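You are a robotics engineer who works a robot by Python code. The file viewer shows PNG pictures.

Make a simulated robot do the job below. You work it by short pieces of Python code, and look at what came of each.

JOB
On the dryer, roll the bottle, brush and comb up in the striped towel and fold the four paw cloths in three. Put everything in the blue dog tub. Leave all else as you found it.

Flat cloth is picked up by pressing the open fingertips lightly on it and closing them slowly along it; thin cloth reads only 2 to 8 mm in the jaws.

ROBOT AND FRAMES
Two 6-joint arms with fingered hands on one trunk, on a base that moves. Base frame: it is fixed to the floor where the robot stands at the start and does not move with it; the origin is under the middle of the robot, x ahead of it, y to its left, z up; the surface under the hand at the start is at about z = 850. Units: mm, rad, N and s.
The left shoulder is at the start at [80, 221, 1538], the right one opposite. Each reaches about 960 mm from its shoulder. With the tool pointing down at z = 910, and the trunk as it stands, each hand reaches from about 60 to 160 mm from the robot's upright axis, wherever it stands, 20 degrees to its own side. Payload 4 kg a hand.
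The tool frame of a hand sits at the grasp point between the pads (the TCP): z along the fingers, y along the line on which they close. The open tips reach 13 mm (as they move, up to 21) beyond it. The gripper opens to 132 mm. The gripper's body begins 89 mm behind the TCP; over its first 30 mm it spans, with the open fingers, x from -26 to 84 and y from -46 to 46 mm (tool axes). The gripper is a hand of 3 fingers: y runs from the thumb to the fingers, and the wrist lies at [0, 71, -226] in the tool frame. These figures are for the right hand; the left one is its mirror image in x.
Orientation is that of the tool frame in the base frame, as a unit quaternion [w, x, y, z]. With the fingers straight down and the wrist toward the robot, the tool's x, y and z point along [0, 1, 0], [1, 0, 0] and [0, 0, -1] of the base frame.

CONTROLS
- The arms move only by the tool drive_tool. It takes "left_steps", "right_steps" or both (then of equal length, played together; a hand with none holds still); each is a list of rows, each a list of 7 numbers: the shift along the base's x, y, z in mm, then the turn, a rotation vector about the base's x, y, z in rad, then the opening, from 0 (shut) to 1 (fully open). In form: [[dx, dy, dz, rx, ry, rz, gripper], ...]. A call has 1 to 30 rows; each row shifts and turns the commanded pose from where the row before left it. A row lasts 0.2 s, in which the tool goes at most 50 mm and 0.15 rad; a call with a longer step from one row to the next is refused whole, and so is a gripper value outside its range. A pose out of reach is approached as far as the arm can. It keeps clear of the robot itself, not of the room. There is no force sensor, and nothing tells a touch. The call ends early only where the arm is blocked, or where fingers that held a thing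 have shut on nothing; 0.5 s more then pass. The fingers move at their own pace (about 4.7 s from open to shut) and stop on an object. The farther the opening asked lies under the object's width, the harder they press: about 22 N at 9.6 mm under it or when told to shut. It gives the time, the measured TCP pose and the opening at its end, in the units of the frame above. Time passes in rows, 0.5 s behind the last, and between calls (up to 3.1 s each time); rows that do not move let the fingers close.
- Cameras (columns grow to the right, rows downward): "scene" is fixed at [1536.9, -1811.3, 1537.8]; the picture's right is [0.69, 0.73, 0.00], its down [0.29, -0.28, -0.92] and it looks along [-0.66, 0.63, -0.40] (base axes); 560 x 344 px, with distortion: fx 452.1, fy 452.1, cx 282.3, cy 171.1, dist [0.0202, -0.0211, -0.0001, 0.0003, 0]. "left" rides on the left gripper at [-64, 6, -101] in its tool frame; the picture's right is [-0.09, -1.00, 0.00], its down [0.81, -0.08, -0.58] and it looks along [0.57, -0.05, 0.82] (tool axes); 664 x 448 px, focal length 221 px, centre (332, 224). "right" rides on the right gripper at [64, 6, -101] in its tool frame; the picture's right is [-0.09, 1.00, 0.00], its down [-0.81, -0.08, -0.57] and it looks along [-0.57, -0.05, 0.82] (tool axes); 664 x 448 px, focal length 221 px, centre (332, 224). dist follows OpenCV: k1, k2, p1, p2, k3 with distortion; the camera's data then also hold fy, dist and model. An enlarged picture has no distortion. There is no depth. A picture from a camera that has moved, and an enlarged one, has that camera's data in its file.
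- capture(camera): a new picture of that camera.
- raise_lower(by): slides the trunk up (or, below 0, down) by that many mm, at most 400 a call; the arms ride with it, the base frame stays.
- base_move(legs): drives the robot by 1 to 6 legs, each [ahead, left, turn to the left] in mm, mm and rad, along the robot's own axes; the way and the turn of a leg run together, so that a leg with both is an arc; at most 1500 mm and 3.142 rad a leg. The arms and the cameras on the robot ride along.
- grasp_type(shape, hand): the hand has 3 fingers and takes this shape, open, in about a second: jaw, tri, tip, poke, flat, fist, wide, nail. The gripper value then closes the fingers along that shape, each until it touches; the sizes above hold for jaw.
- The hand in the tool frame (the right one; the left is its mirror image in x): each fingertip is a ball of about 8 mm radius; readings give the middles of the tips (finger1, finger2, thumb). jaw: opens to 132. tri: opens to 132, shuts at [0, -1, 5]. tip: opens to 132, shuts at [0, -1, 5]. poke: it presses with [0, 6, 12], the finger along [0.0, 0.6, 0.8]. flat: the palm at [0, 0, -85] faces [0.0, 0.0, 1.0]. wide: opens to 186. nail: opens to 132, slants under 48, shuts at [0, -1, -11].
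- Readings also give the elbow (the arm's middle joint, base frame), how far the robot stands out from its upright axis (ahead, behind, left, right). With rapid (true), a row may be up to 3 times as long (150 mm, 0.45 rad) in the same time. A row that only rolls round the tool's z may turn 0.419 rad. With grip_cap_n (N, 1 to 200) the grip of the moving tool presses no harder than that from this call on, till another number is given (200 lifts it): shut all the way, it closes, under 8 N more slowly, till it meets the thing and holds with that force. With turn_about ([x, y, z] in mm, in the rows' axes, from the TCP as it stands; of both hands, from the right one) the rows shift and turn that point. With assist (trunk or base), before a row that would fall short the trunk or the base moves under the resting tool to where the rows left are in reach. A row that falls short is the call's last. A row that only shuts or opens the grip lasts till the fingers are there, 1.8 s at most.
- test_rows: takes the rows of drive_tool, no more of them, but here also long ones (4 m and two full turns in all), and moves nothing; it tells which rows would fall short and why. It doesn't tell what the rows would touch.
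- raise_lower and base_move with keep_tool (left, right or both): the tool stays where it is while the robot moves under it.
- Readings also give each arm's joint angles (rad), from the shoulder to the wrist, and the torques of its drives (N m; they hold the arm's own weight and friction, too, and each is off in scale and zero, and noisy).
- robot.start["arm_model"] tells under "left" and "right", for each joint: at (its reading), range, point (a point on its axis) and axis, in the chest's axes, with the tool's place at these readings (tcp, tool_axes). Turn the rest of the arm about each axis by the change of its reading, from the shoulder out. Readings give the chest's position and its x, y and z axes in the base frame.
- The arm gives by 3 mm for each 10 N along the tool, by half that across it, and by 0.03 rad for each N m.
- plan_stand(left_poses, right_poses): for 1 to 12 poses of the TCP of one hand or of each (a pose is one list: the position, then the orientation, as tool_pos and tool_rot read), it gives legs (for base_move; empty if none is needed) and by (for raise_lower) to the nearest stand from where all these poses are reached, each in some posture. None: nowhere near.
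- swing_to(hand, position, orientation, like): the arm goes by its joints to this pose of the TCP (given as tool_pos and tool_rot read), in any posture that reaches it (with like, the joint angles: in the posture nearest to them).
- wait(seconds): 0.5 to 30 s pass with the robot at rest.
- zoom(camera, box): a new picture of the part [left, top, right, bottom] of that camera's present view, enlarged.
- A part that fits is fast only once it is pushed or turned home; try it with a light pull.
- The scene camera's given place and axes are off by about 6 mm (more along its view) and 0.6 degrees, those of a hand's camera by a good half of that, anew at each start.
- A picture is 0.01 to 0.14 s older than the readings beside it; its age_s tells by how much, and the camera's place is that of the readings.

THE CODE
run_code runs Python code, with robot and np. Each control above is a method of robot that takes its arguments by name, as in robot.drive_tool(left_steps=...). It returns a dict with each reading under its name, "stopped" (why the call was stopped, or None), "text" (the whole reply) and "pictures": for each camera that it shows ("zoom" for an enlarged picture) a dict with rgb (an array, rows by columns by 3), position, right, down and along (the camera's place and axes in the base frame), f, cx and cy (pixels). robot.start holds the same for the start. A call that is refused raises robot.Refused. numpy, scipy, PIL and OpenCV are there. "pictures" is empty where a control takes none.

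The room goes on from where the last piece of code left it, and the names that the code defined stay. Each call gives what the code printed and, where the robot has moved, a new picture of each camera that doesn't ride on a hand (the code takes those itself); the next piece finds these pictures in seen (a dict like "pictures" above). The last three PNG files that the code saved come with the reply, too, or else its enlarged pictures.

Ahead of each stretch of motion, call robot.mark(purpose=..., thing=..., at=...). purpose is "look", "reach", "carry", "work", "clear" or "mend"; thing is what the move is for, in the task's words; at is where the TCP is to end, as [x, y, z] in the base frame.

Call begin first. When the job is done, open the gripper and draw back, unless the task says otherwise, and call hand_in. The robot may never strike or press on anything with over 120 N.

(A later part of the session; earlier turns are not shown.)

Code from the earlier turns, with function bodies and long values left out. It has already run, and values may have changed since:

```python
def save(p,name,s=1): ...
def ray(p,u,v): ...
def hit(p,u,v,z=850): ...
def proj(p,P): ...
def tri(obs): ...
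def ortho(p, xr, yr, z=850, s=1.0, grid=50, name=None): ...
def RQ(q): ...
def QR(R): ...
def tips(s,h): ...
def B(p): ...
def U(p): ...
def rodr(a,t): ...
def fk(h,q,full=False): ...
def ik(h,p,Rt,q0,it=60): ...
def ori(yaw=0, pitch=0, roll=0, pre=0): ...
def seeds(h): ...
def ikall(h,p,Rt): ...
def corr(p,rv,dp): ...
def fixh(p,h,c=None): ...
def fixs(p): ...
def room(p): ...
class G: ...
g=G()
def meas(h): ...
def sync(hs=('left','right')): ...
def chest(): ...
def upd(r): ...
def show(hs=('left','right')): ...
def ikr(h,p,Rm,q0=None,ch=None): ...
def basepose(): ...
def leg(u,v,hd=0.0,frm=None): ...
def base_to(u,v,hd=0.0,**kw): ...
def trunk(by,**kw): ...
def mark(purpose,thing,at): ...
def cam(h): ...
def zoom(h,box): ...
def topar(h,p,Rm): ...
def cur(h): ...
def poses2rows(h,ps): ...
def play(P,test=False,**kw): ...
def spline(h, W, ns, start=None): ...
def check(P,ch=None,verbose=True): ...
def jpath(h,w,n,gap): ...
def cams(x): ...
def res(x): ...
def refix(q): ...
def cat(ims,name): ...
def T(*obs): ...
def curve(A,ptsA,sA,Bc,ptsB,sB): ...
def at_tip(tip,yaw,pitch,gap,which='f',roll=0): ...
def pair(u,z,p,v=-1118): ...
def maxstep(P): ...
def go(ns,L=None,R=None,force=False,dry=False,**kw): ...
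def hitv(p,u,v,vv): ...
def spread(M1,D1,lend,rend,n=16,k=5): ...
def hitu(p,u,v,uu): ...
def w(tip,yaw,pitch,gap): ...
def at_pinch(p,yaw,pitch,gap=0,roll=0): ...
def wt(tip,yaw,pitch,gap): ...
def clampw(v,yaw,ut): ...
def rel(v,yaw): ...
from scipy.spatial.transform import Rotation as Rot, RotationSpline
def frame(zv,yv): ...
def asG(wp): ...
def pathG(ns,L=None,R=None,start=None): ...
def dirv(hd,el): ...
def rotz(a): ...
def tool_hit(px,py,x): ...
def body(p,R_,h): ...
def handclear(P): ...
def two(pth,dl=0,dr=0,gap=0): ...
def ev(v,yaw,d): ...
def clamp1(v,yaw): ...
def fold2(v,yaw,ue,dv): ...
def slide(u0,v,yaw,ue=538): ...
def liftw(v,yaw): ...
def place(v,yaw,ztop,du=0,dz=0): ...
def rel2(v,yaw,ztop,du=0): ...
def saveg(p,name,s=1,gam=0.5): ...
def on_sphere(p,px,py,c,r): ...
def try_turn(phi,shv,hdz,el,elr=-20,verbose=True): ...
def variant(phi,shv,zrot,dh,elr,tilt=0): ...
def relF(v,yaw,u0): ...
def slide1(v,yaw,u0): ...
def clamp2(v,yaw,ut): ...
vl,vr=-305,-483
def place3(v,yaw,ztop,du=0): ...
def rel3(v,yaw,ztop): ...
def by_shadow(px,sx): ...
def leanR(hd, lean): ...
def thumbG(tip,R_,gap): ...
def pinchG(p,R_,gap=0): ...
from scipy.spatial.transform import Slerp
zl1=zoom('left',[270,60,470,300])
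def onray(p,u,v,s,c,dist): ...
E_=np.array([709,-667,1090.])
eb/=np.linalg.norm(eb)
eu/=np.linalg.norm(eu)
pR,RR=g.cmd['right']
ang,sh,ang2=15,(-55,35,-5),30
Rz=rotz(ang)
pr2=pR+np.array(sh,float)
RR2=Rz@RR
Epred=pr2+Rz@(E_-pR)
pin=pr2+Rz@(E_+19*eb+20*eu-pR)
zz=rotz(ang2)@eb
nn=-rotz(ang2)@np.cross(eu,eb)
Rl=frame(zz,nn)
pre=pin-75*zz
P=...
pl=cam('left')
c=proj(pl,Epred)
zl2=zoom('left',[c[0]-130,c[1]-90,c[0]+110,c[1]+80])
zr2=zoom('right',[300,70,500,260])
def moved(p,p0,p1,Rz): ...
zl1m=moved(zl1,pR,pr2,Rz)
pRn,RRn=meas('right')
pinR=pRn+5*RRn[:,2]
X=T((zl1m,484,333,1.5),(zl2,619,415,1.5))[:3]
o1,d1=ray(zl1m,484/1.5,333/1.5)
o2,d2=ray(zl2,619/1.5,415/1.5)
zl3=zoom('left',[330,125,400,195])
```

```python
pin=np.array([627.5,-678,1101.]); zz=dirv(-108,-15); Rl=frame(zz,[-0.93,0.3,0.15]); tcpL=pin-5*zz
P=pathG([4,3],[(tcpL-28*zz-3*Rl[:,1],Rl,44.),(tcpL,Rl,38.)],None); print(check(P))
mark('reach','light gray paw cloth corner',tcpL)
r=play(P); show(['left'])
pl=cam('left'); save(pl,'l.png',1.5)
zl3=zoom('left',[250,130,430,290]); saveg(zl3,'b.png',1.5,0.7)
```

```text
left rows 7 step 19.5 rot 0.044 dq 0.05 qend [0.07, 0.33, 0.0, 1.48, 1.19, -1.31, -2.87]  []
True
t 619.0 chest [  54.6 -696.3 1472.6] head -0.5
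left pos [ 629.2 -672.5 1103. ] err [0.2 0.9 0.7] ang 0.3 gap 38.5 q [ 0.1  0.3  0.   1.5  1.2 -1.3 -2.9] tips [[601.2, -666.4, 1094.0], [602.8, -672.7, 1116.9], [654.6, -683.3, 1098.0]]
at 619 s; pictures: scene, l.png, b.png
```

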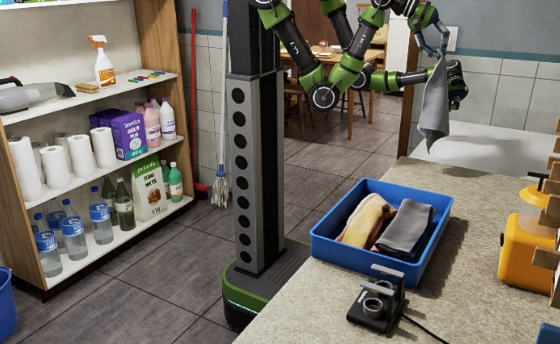

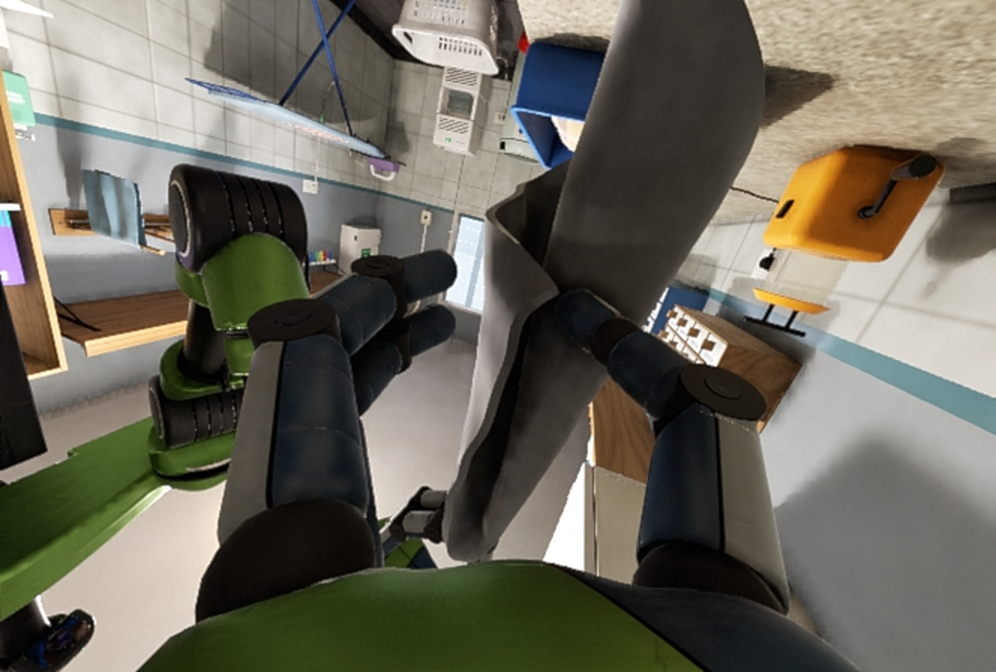

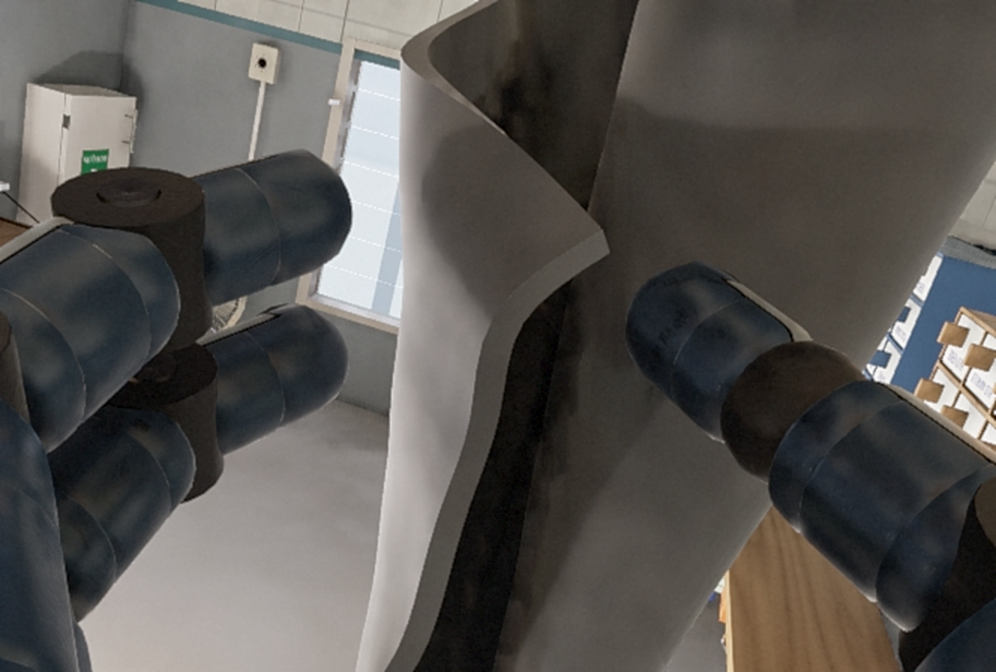

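```python
p_,R_=meas('left')
for o_ in ((zl2,619,415,1.5),(zl1m,484,333,1.5)):
    X=T(o_,(zl3,604,242,1.5)); print(X,R_.T@(X[:3]-p_))
o1,d1=ray(zl2,619/1.5,415/1.5); o2,d2=ray(zl3,604/1.5,242/1.5); print(np.degrees(np.arccos(d1@d2)))
res=curve(zl3,[(560,272),(520,305),(500,350),(480,420),(455,500)],1.5,zl2,[(619,415),(597,427),(572,443),(553,468),(535,505),(512,550),(480,605)],1.5)
print([ (R_.T@(np.array(r_[0])-p_)).round(1) for r_ in res if r_])
res=curve(zl3,[(570,198),(530,155),(490,120),(450,92)],1.5,zl2,[(619,408),(600,388),(575,361),(550,338),(525,317),(500,297)],1.5)
print([ (R_.T@(np.array(r_[0])-p_)).round(1) for r_ in res if r_])
```

```text
[ 641.8 -659.4 1087.1    2.5] [-18.2 -10.9 -11.7]
[ 639.6 -659.2 1087.3    1.4] [-18.2  -8.7 -11.3]
10.147581210144942
(560, 272) []
(520, 305) []
(500, 350) []
(480, 420) []
(455, 500) [[639.4, -600.6, 1093.5], [636.3, -622.3, 1104.1]]
[array([-29.2,   7.9, -66.7])]
(570, 198) [[633.9, -665.2, 1082.9]]
(530, 155) [[626.7, -672.9, 1080.0]]
(490, 120) [[619.3, -678.9, 1077.5]]
(450, 92) [[612.4, -681.7, 1075.5]]
[array([-21. ,  -5.5,  -2.9]), array([-22. ,  -1.1,   7. ]), array([-23.1,   4. ,  15.4]), array([-24.7,   9.5,  20.5])]
at 619 s; pictures: none, as the robot has not moved
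```

```python
tcpL2=tcpL+2*zz
r=play({'left':[(tcpL2,Rl,32.),(tcpL2,Rl,0.),(tcpL2,Rl,0.)]},grip_cap_n=12); show()
zl3=zoom('left',[250,130,430,290]); saveg(zl3,'b.png',1.5,0.7)
print(cur('left'),cur('right'))
```

```text
t 624.4 chest [  54.5 -696.3 1472.6] head -0.5
left pos [ 628.5 -674.1 1102.8] err [0.1 1.2 1. ] ang 0.3 gap 0.0 q [ 0.1  0.3  0.   1.5  1.2 -1.3 -2.9] tips [[618.7, -675.4, 1090.2], [622.6, -681.2, 1113.1], [636.6, -682.4, 1099.4]]
right pos [ 635.4 -737.5 1290.2] err [0.4 1.5 0.2] ang 0.0 gap 0.0 q [-0.4  0.4  0.   2.3 -0.2 -1.5 -3. ] tips [[635.4, -749.1, 1281.0], [632.8, -725.1, 1283.9], [646.1, -736.0, 1290.6]]
[ 628.4 -675.2 1101.8 -176.3  -17.4  -74.3    0. ] [ 635.  -739.  1290.   189.5   30.8    9.2    0. ]
at 625 s; pictures: scene, b.png
```

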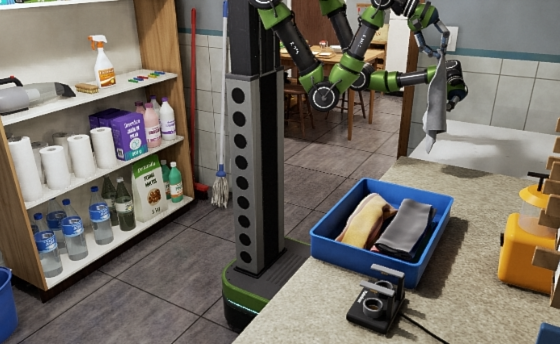

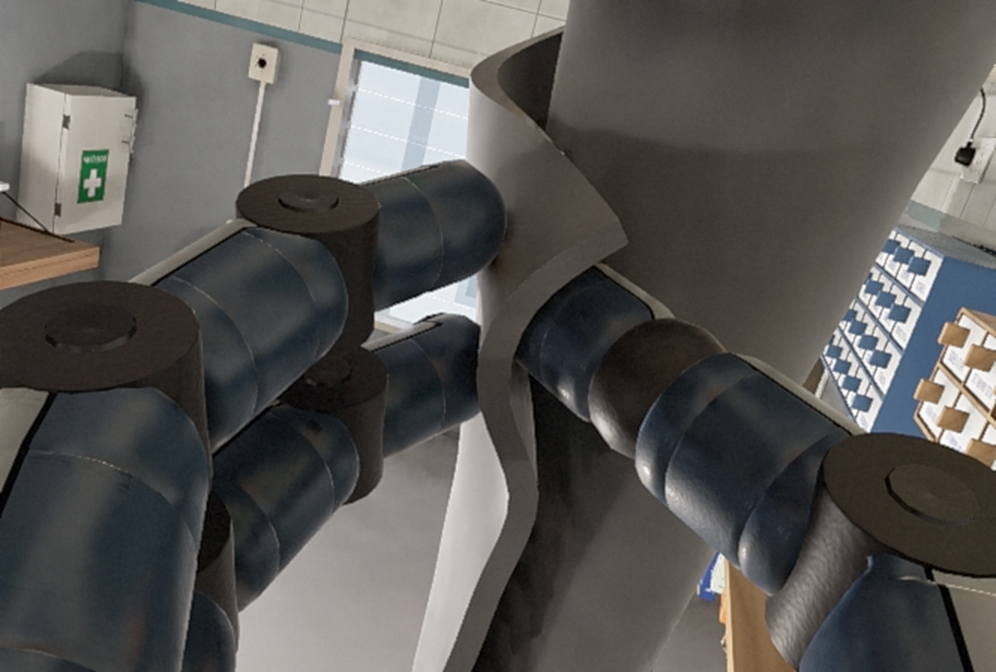

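```python
P=spread(np.array([495,-696,1128.]),208,(-180,0,0),(180,0,0),n=20); print(check(P),handclear(P))
t=robot.test_rows(**{h+'_steps':poses2rows(h,v) for h,v in P.items()}); print(t['text'][:300])
if 'every row is in reach' in t['text']:
    mark('work','light gray paw cloth',[495,-592,1128])
    r=play(P); show()
    zs1=zoom('scene',[340,45,460,190]); save(zs1,'a.png',2)
    pl=cam('left'); save(pl,'l.png',1.2); pr=cam('right'); save(pr,'r.png',1.2)
```

```text
left rows 20 step 10.1 rot 0.083 dq 0.09 qend [-0.37, 0.11, 0.0, 2.39, -0.25, -1.82, -2.91]  []
right rows 20 step 14.1 rot 0.036 dq 0.03 qend [-0.39, 0.12, 0.0, 2.37, -0.25, -1.82, -2.91]  []
True [177. 176. 175. 174. 172. 170. 168. 167. 165. 163. 162. 160. 152. 145. 138. 130. 116. 103.  93.  84.]
every row is in reach
left fingertips at the last pose, as now bent (base frame): [[637.0, -409.0, 1123.0], [646.0, -431.0, 1123.0], [656.0, -415.0, 1124.0]]
right fingertips at the last pose, as now bent (base frame): [[706.0, -630.0, 1122.0], [700.0, -606.0, 1122.0], [717.0, -614.0, 1123.0]]
t 629.7 chest [  53.3 -696.9 1472.6] head -0.5
left pos [ 495.1 -591.3 1129.2] err [0.1 0.7 1.2] ang 0.3 gap 0.0 q [-0.4  0.1  0.   2.4 -0.2 -1.8 -2.9] tips [[487.3, -579.6, 1123.6], [489.8, -602.8, 1123.6], [504.1, -590.6, 1123.6]]
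right pos [ 494.7 -799.  1127.8] err [-0.3  1.  -0.2] ang 0.1 gap 0.0 q [-0.4  0.1  0.   2.4 -0.3 -1.8 -2.9] tips [[489.0, -811.1, 1121.6], [490.2, -786.9, 1122.1], [504.2, -799.0, 1122.5]]
at 630 s; pictures: scene, a.png, l.png, r.png
```

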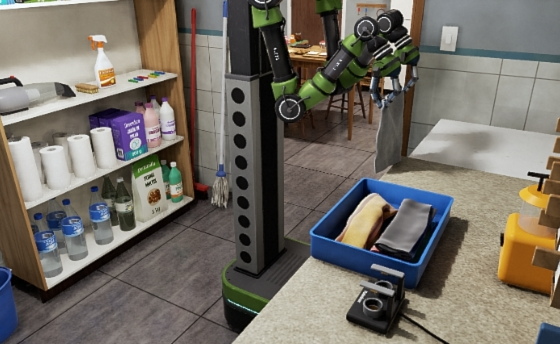

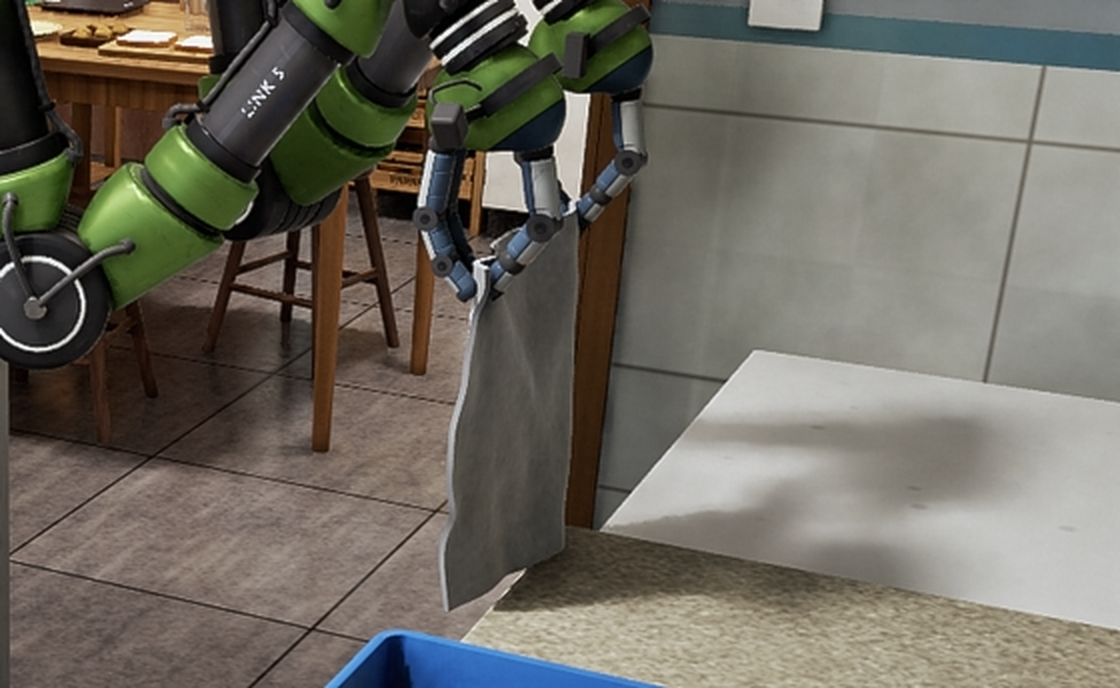

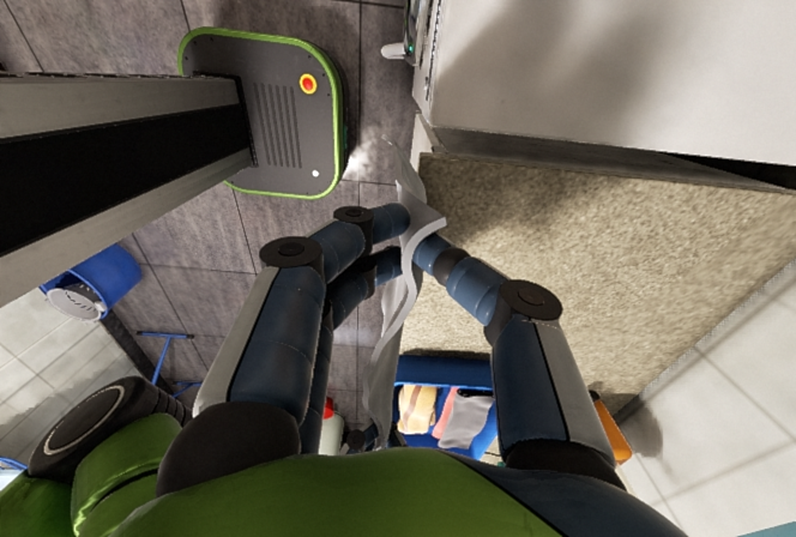

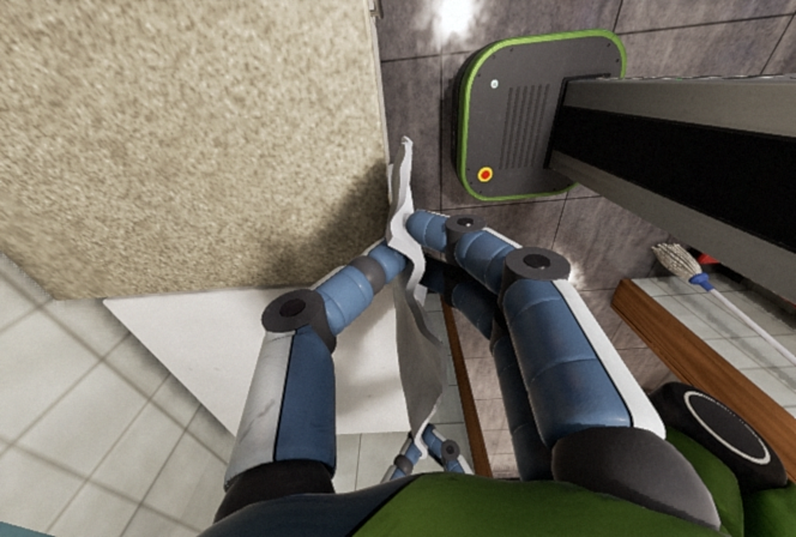

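```python
print(leg(50,-398,0.0))
mark('carry','light gray paw cloth',[495,-292,1128])
r=base_to(50,-398,0.0); show()
zs1=zoom('scene',[390,50,490,160]); save(zs1,'a.png',2)
pl=cam('left'); save(pl,'l.png',1.2); pr=cam('right'); save(pr,'r.png',1.2)
print(cur('left'),cur('right'))
```

```text
[-0.47418104798334626, 298.89123398475016, 0.00921873195228527]
t 632.8 chest [  53.6 -396.9 1472.6] head 0.2
left pos [ 494.2 -285.9 1129.1] err [0. 0. 0.] ang 0.0 gap 0.0 q [-0.4  0.1  0.   2.4 -0.2 -1.8 -2.9] tips [[486.2, -274.3, 1123.5], [489.1, -297.5, 1123.6], [503.1, -285.0, 1123.5]]
right pos [ 496.2 -493.2 1128.3] err [0. 0. 0.] ang 0.0 gap 0.0 q [-0.4  0.1  0.   2.4 -0.3 -1.8 -2.9] tips [[490.6, -505.4, 1122.1], [491.6, -481.2, 1122.6], [505.7, -493.1, 1123.0]]
[ 494.2 -285.9 1129.1 -179.4   -0.2   -0.3    0. ] [ 496.2 -493.2 1128.3  180.8    0.2   -0.     0. ]
at 634 s; pictures: scene, a.png, l.png, r.png
```

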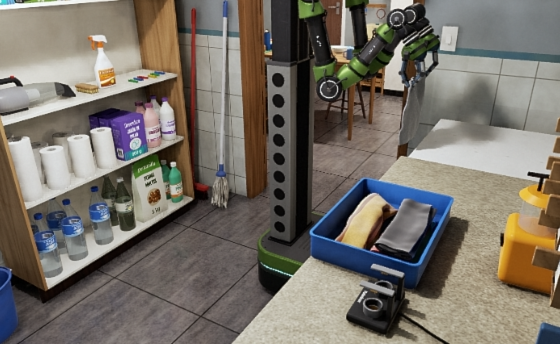

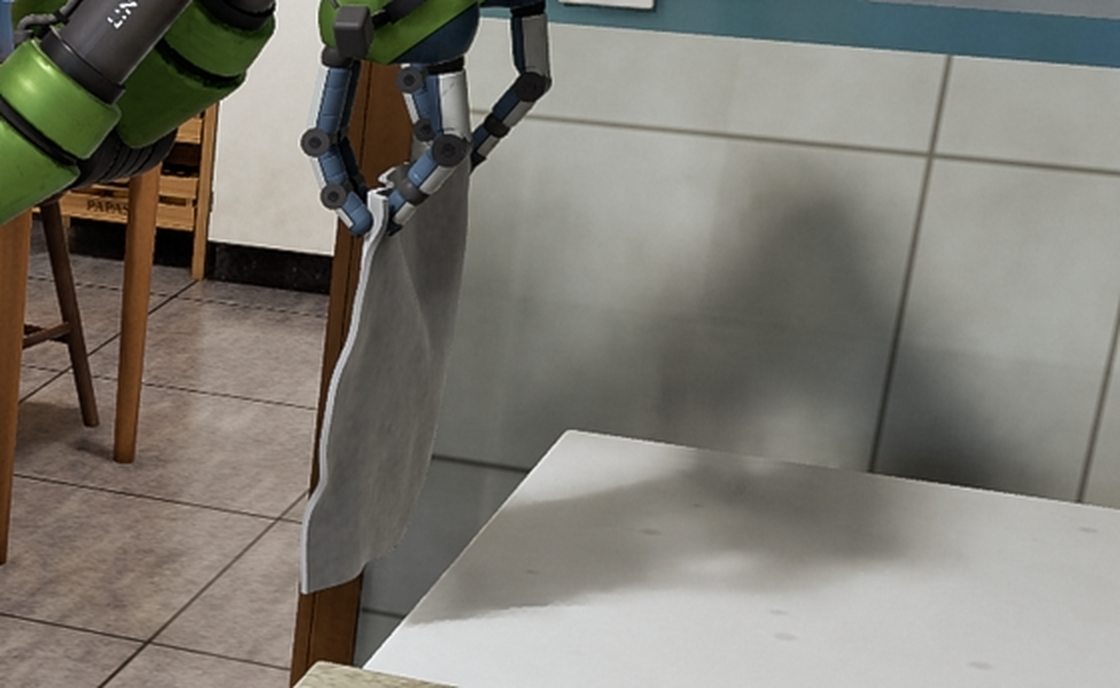

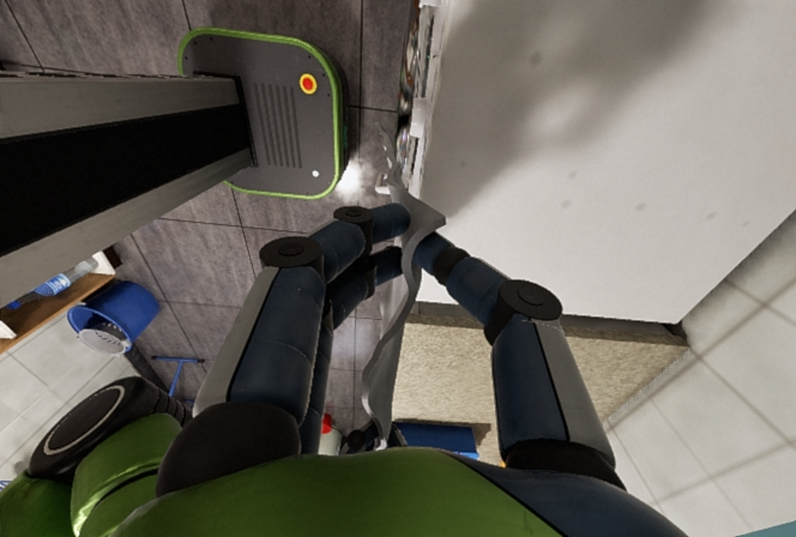

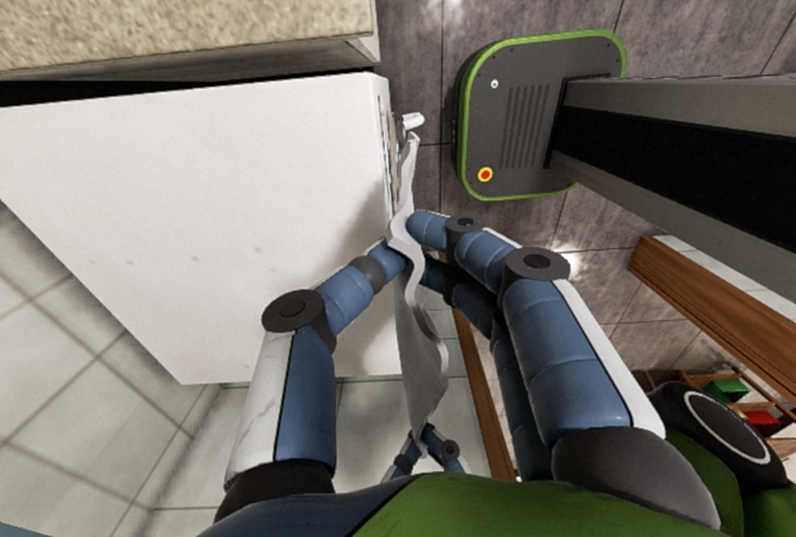

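```python
zl1=zoom('left',[270,80,390,220]); saveg(zl1,'b.png',1.5,0.7)
zr1=zoom('right',[280,85,400,225]); saveg(zr1,'c.png',1.5,0.9)
zs2=zoom('scene',[385,125,435,160]); saveg(zs2,'a.png',1.8,0.9)
```

```text
at 635 s; pictures: b.png, c.png, a.png
```

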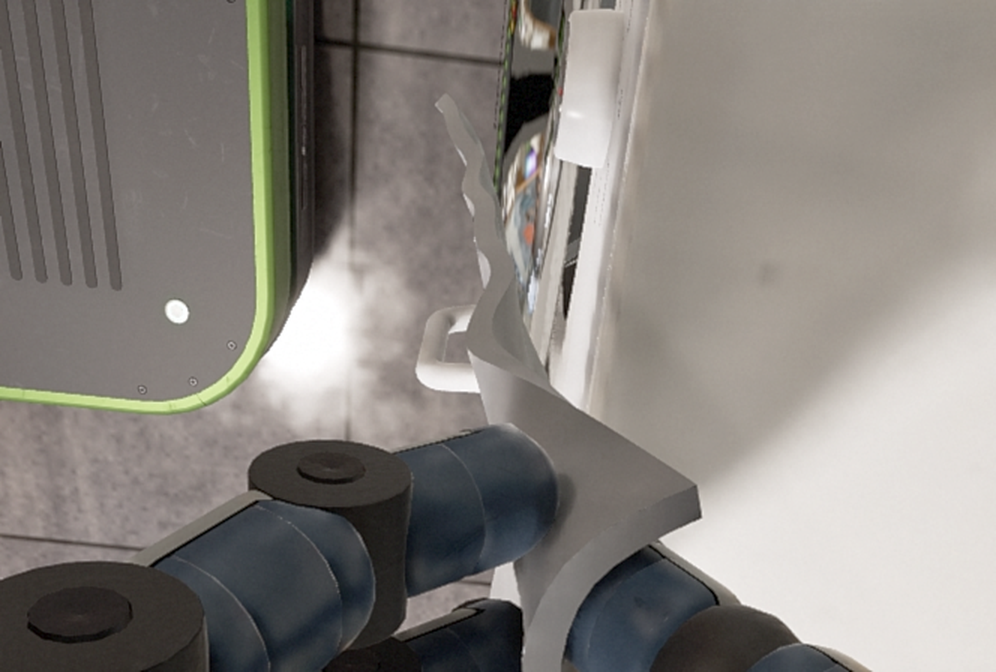

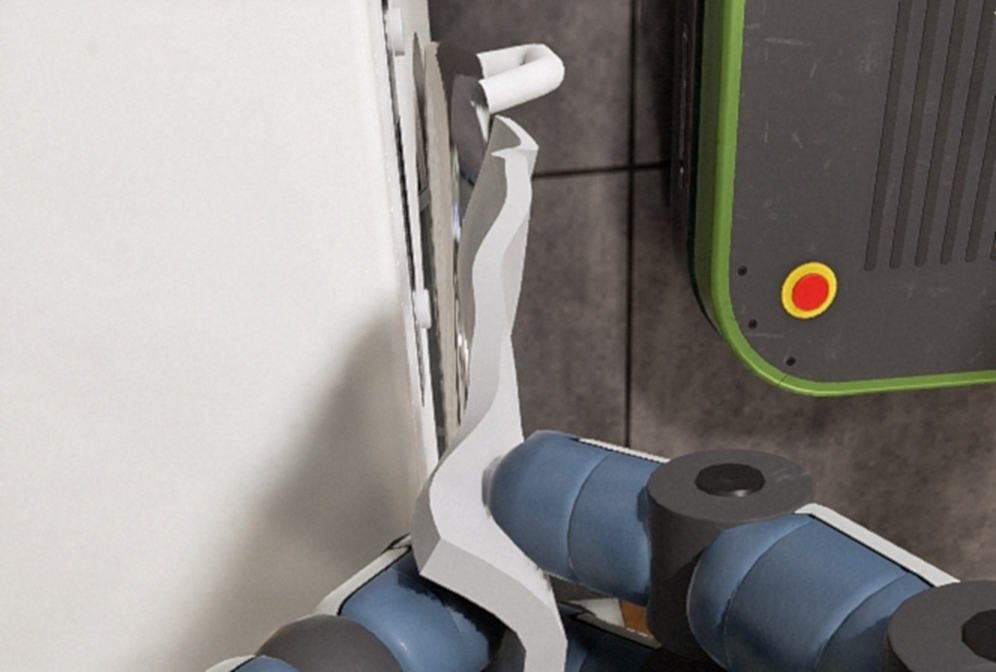

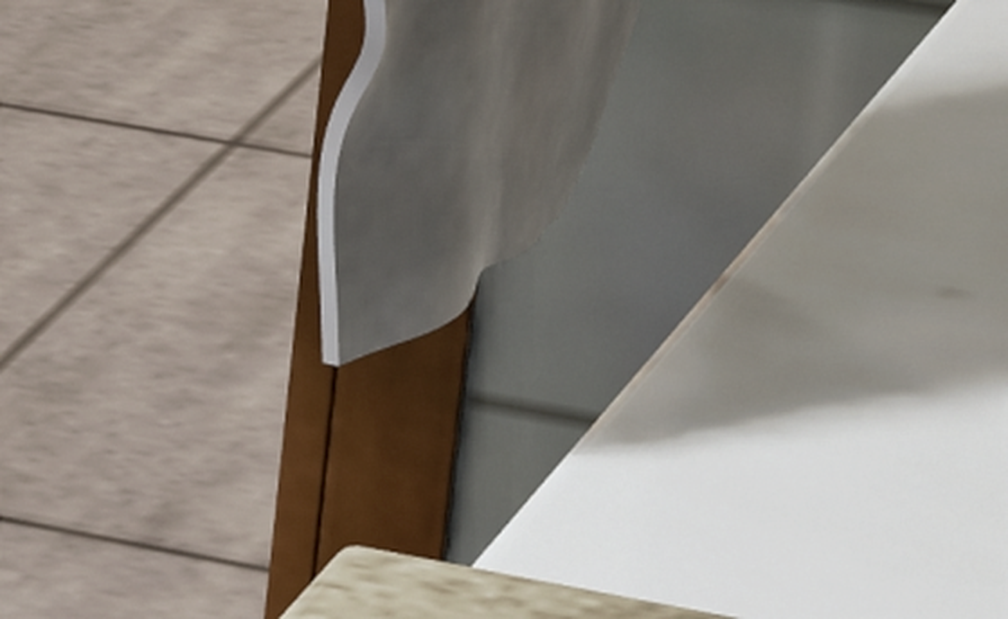

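```python
print('right bottom',T((zs2,331,364,1.8),(zr1,500,120,1.5)))
print('left bottom',T((zs2,535,240,1.8),(zl1,441,98,1.5)), T((zs2,555,215,1.8),(zl1,441,98,1.5)))
for z_ in (880,890,900): print(z_,hit(zl1,441/1.5,98/1.5,z_).round(1),(proj(zs2,hit(zl1,441/1.5,98/1.5,z_))*1.8).round())
print(vl,vr, [ (k,globals().get(k)) for k in ('dl','dr','u_b')])
```

```text
right bottom [ 488.  -511.1  883.3    0.7]
left bottom [ 466.1 -269.4  831.2    4.2] [ 468.2 -268.2  838.2    6. ]
880 [ 464.6 -264.6  880. ] [539.  46.]
890 [ 465.1 -263.4  890. ] [546.   7.]
900 [ 465.7 -262.2  900. ] [554. -32.]
-305 -483 [('dl', None), ('dr', None), ('u_b', None)]
at 635 s; pictures: none, as the robot has not moved
```

```python
vl,vr=-288,-500
Lw,Rw=two([(492,1082,0,0),(590,1052,-5,.4),(666,995,-12,.8),(717,945,-17,1),(750,908,-20,1)],0,0)
P=go([3,4,4,3,3],Lw,Rw,dry=True)
mark('work','light gray paw cloth',[750,vl,908])
r=play(P); show()
zs1=zoom('scene',[400,110,490,175]); save(zs1,'a.png',2)
pl=cam('left'); save(pl,'l.png',1.5); pr=cam('right'); save(pr,'r.png',1.5)
```

```text
left rows 17 step 33.0 rot 0.032 dq 0.33 qend [-0.18, 1.0, 0.0, 0.21, -0.08, -0.87, -2.93]  []
right rows 17 step 33.0 rot 0.032 dq 0.27 qend [-0.18, 0.97, 0.0, 0.27, -0.08, -0.9, -2.92]  []
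t 640.1 chest [  56.7 -398.7 1472.6] head 0.2
left pos [ 751.2 -289.4  906.8] err [ 1.2 -1.4 -1.2] ang 0.4 gap 0.0 q [-0.2  0.9  0.   0.5 -0.1 -1.  -2.9] tips [[742.0, -277.6, 904.2], [744.4, -300.8, 903.2], [756.4, -290.0, 900.0]]
right pos [ 750.  -500.4  908.2] err [-0.  -0.4  0.2] ang 0.3 gap 0.0 q [-0.2  0.9  0.   0.5 -0.1 -1.  -2.9] tips [[742.4, -512.5, 904.3], [743.8, -488.3, 904.4], [755.6, -500.6, 901.1]]
at 640 s; pictures: scene, a.png, l.png, r.png
```

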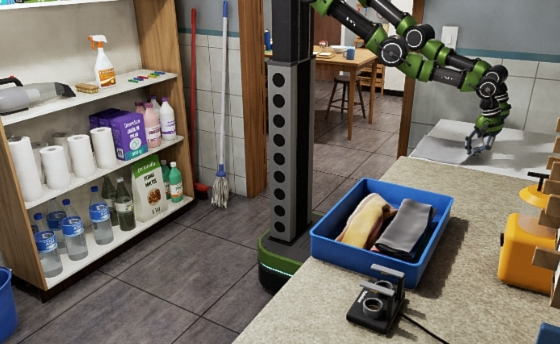

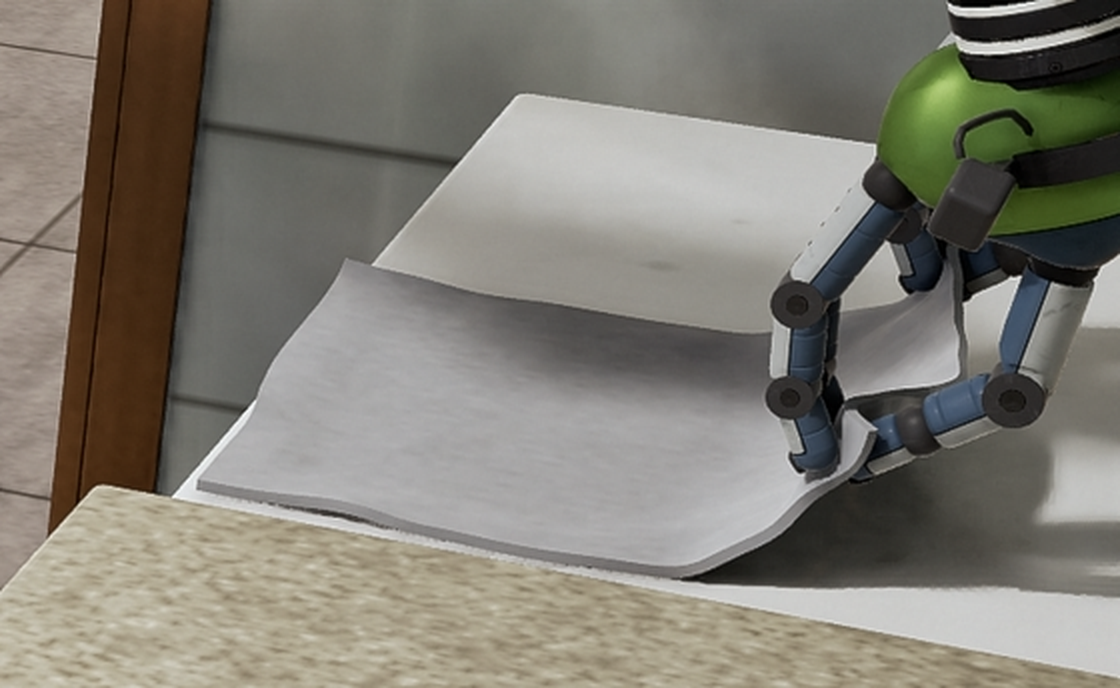

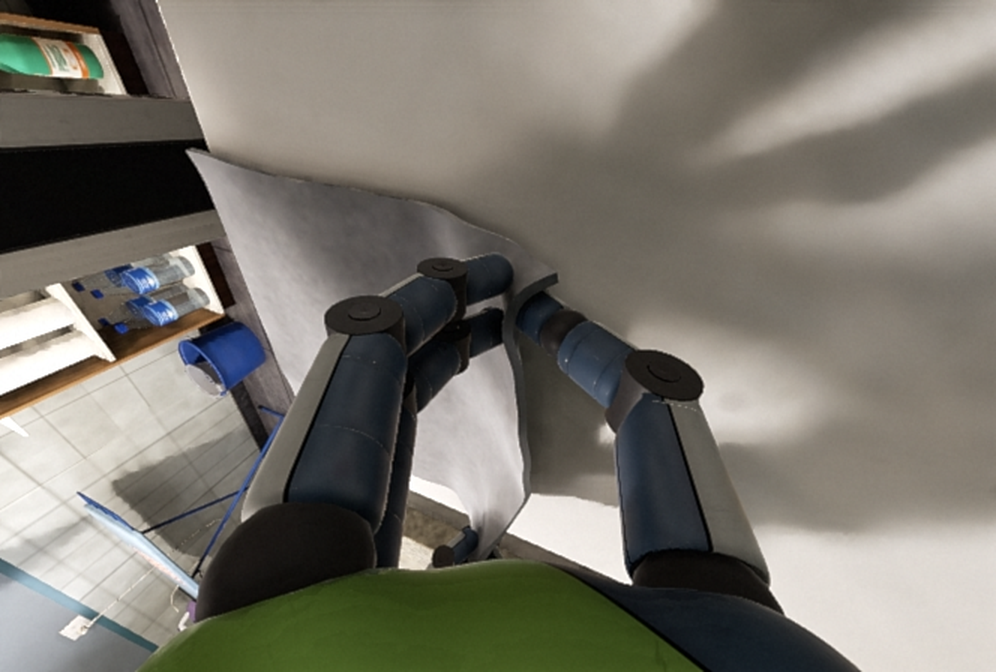

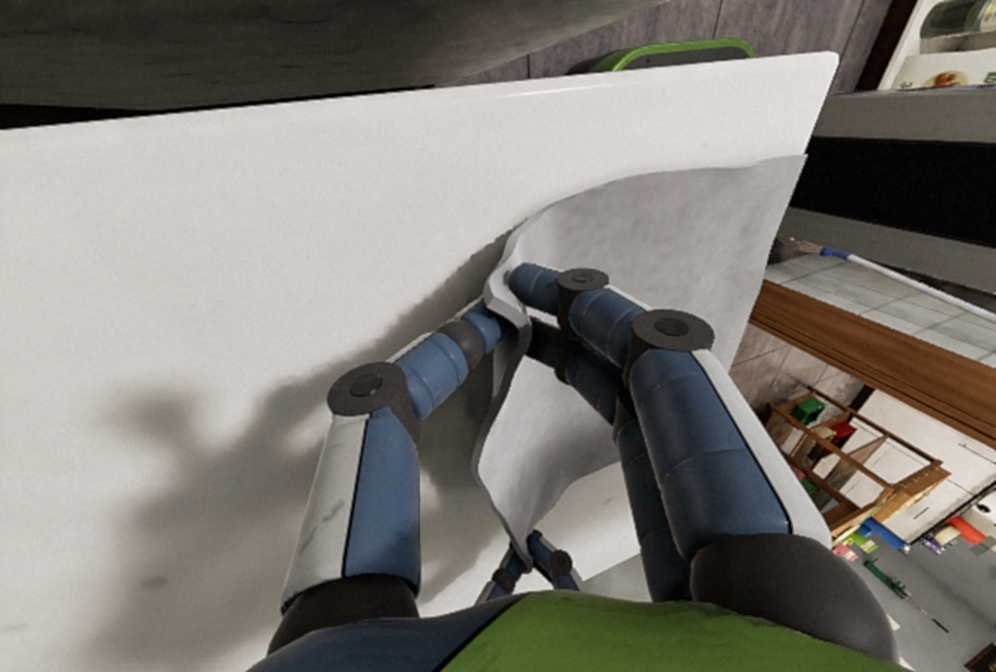

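```python
print('near left',T((zs1,346,260,2),(pl,188,150,1.5)))
print('near right',T((zs1,197,483,2),(pr,806,155,1.5)))
for px in ((215,190),(240,265),(270,340),(295,400)): print('L',hit(pl,px[0]/1.5,px[1]/1.5,856).round(1))
for px in ((790,200),(770,260),(750,320),(733,365)): print('R',hit(pr,px[0]/1.5,px[1]/1.5,856).round(1))
for px in ((260,175),(340,187),(400,200)): print('Lside',hit(pl,px[0]/1.5,px[1]/1.5,856).round(1))
for px in ((740,167),(680,170),(620,179)): print('Rside',hit(pr,px[0]/1.5,px[1]/1.5,856).round(1))
```

```text
near left [ 523.3 -266.8  857.9    0.4]
near right [ 534.5 -522.4  854.     0.3]
L [ 532.  -288.6  856. ]
L [ 528.8 -341.   856. ]
L [ 531.  -408.9  856. ]
L [ 534.7 -480.1  856. ]
R [ 535.6 -496.7  856. ]
R [ 531.7 -454.7  856. ]
R [ 526.8 -401.7  856. ]
R [ 524.9 -352.7  856. ]
Lside [ 576.1 -273.4  856. ]
Lside [ 633.7 -271.   856. ]
Lside [ 671.3 -271.5  856. ]
Rside [ 589.  -523.4  856. ]
Rside [ 632.1 -527.8  856. ]
Rside [ 669.4 -529.   856. ]
at 640 s; pictures: none, as the robot has not moved
```

```python
u_b=529
Lw,Rw=two([(738,927,-8,1),(709,932,10,1),(674,914,27,1),(u_b+117,880,36,1)],-3,3)
Lw+=relF(vl,-180,u_b+117-3); Rw+=relF(vr,180,u_b+117+3)
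P=go([3,3,3,3,4,3,2],Lw,Rw,dry=True)
print([np.round(x,1).tolist() for x in Lw])
mark('work','light gray paw cloth',[u_b+114,vl,880])
r=play(P); show()
zs1=zoom('scene',[400,110,490,175]); save(zs1,'a.png',2)
pl=cam('left'); save(pl,'l.png',1.5); pr=cam('right'); save(pr,'r.png',1.5)
```

```text
left rows 21 step 18.0 rot 0.126 dq 0.30 qend [-0.26, 0.15, 0.0, 1.58, -0.17, -1.13, -2.86]  []
right rows 21 step 18.0 rot 0.126 dq 0.30 qend [-0.27, 0.17, 0.0, 1.56, -0.18, -1.13, -2.84]  []
[[735, -288, 927, -180, -8, 0, 0], [706, -288, 932, -180, 10, 0, 0], [671, -288, 914, -180, 27, 0, 0], [643, -288, 880, -180, 36, 0, 0], [635.1, -288.0, 881.2, -180.0, 14.0, 0.0, 22.0], [624.7, -288.0, 887.0, -180.0, -2.0, 0.0, 42.0], [609.9, -288.0, 896.3, -180.0, -4.0, 0.0, 50.0]]
t 645.8 chest [  54.6 -398.6 1472.6] head 0.2
left pos [ 609.3 -288.9  896.5] err [-0.5 -0.9  0.2] ang 0.2 gap 49.7 q [-0.3  0.1  0.   1.6 -0.2 -1.1 -2.9] tips [[575.6, -277.3, 893.7], [577.3, -300.3, 894.5], [642.8, -289.2, 889.4]]
right pos [ 615.9 -500.9  896. ] err [ 0.1 -0.9 -0.3] ang 0.2 gap 50.4 q [-0.3  0.2  0.   1.6 -0.2 -1.1 -2.8] tips [[582.1, -512.4, 893.8], [583.0, -488.3, 894.0], [649.9, -500.8, 889.7]]
at 646 s; pictures: scene, a.png, l.png, r.png
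```

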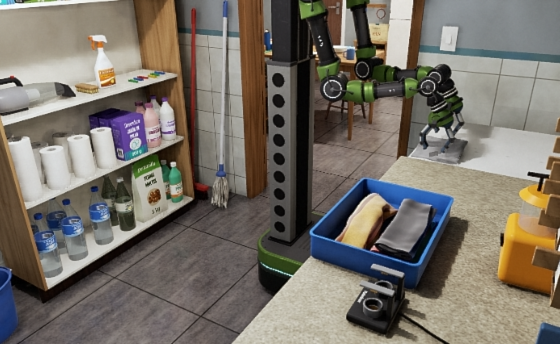

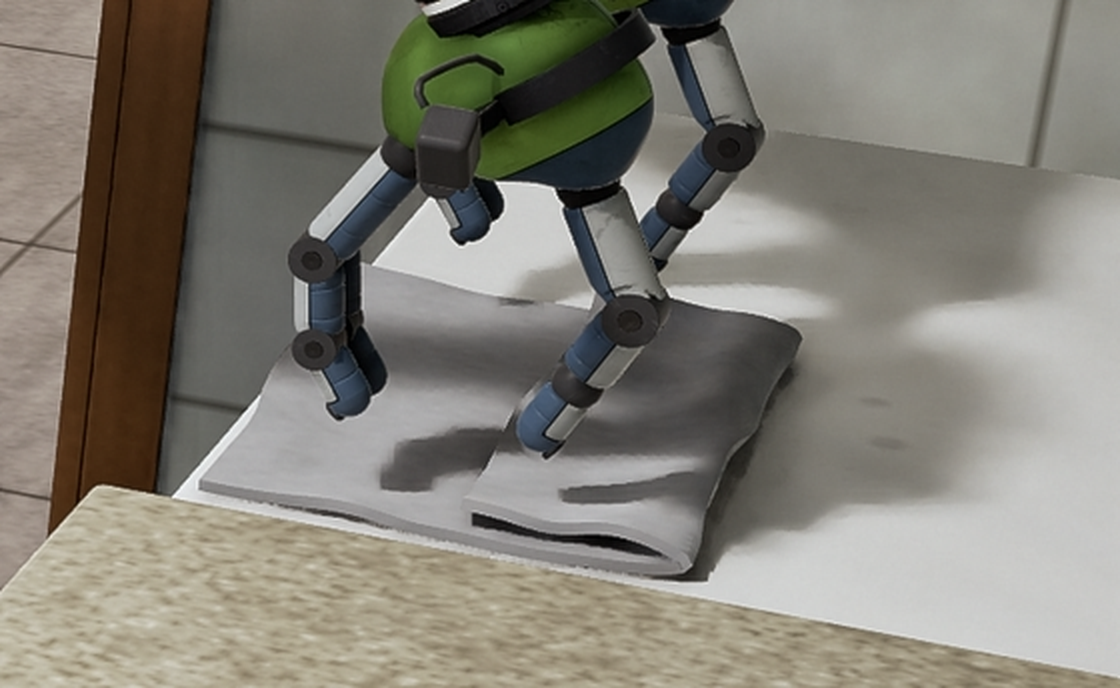

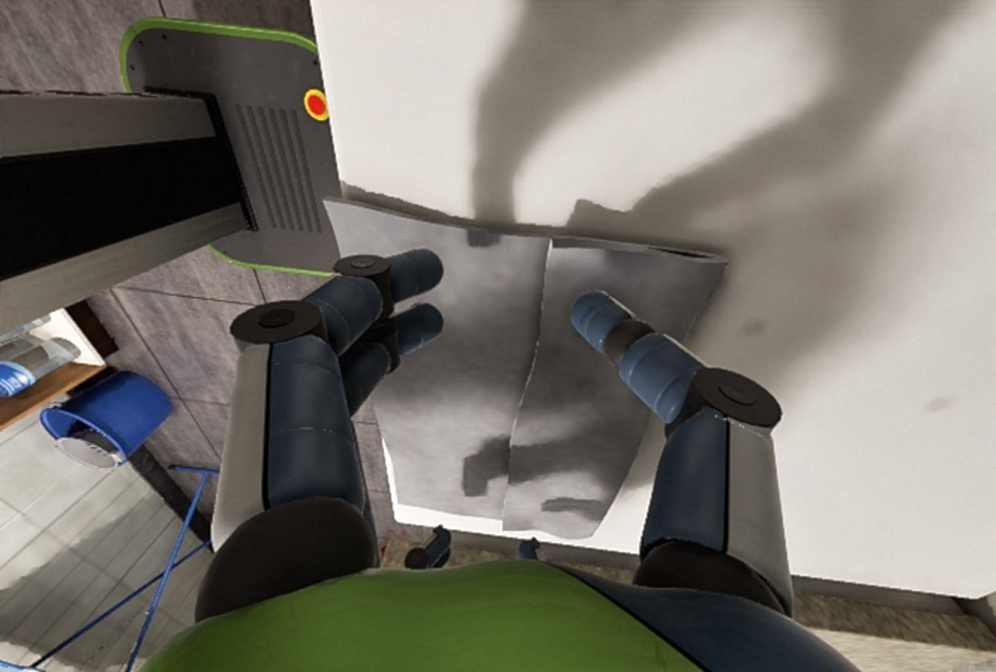

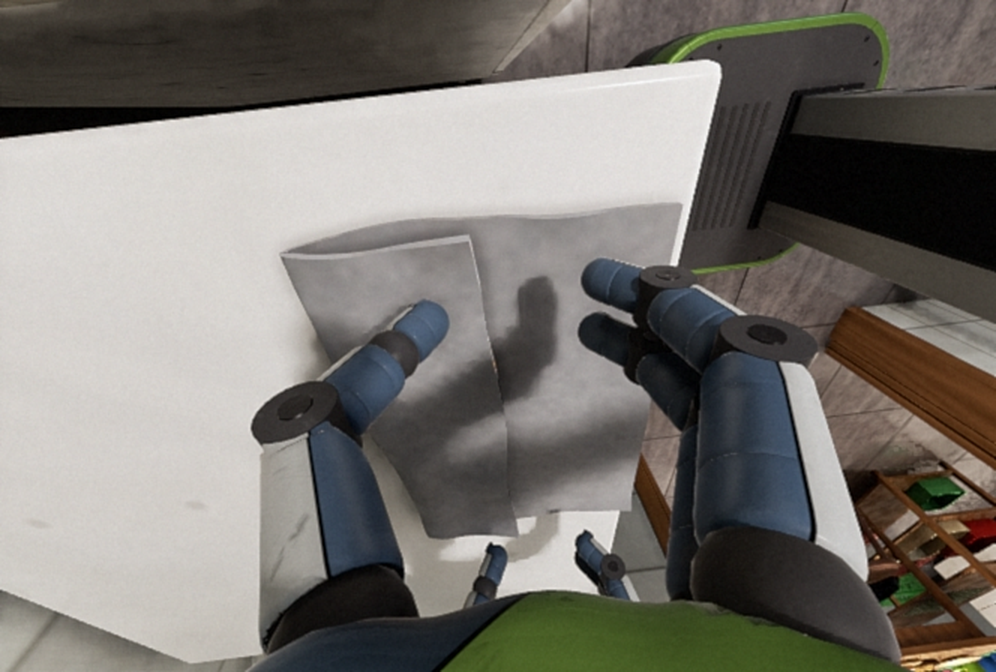

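```python
print('near left',T((zs1,346,260,2),(pl,323,200,1.5)), hit(pl,323/1.5,200/1.5,858).round(1))
print('near right',T((zs1,199,483,2),(pr,681,204,1.5)))
print('flap left',T((pr,517,532,1.5),(pl,553,240,1.5)))
print('flap right',T((zs1,466,503,2),(pr,470,237,1.5)))
print('fold left',T((zs1,802,338,2),(pl,727,261,1.5)))
print('fold right',T((zs1,693,562,2),(pr,281,255,1.5)))
for px in ((240,300),):pass
for px in ((340,245),(385,440),(397,520)): print('L near',hit(pl,px[0]/1.5,px[1]/1.5,856).round(1))
for px in ((675,250),(645,420),(632,500)): print('R near',hit(pr,px[0]/1.5,px[1]/1.5,856).round(1))
```

```text
near left [ 523.2 -266.9  858.2    0.2] [ 523.3 -267.   858. ]
near right [ 535.6 -522.3  853.7    0.2]
flap left [ 624.4 -269.6  865.7    1.2]
flap right [ 629.9 -522.5  865.1    1. ]
fold left [ 701.7 -271.9  858.     1.1]
fold right [ 709.7 -522.3  858.5    0.5]
L near [ 526.1 -287.3  856. ]
L near [ 533.  -431.6  856. ]
L near [ 532.4 -549.2  856. ]
R near [ 535.3 -502.2  856. ]
R near [ 530.1 -382.1  856. ]
R near [ 524.6 -278.6  856. ]
at 646 s; pictures: none, as the robot has not moved
```

```python
vl,vr=-291,-498
P=go([3,2,2,2,3],slide1(vl,-180,560),slide1(vr,180,570),dry=True)
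mark('work','light gray paw cloth',slide1(vl,-180,560)[-1][:3])
r=play(P); show()
zs1=zoom('scene',[385,110,475,175]); save(zs1,'a.png',2)
pl=cam('left'); save(pl,'l.png',1.5); pr=cam('right'); save(pr,'r.png',1.5)
```

```text
left rows 12 step 25.3 rot 0.145 dq 0.31 qend [-0.54, -0.37, 0.0, 1.7, -1.46, -0.52, -1.55]  []
right rows 12 step 23.4 rot 0.145 dq 0.30 qend [-0.56, -0.36, 0.0, 1.7, -1.45, -0.55, -1.55]  []
t 649.0 chest [  51.8 -398.8 1472.6] head 0.2
left pos [ 508.3 -291.4  848.4] err [-1.1 -0.4  0.5] ang 0.1 gap 40.7 q [-0.5 -0.4  0.   1.7 -1.5 -0.5 -1.6] tips [[488.9, -279.3, 828.4], [487.9, -303.4, 827.9], [535.4, -291.9, 862.3]]
right pos [ 508.6 -498.7  848.4] err [-0.8 -0.7  0.5] ang 0.2 gap 40.9 q [-0.6 -0.4  0.   1.7 -1.5 -0.5 -1.5] tips [[488.5, -510.3, 828.6], [488.3, -486.6, 828.0], [535.7, -499.0, 861.6]]
at 649 s; pictures: scene, a.png, l.png, r.png
```

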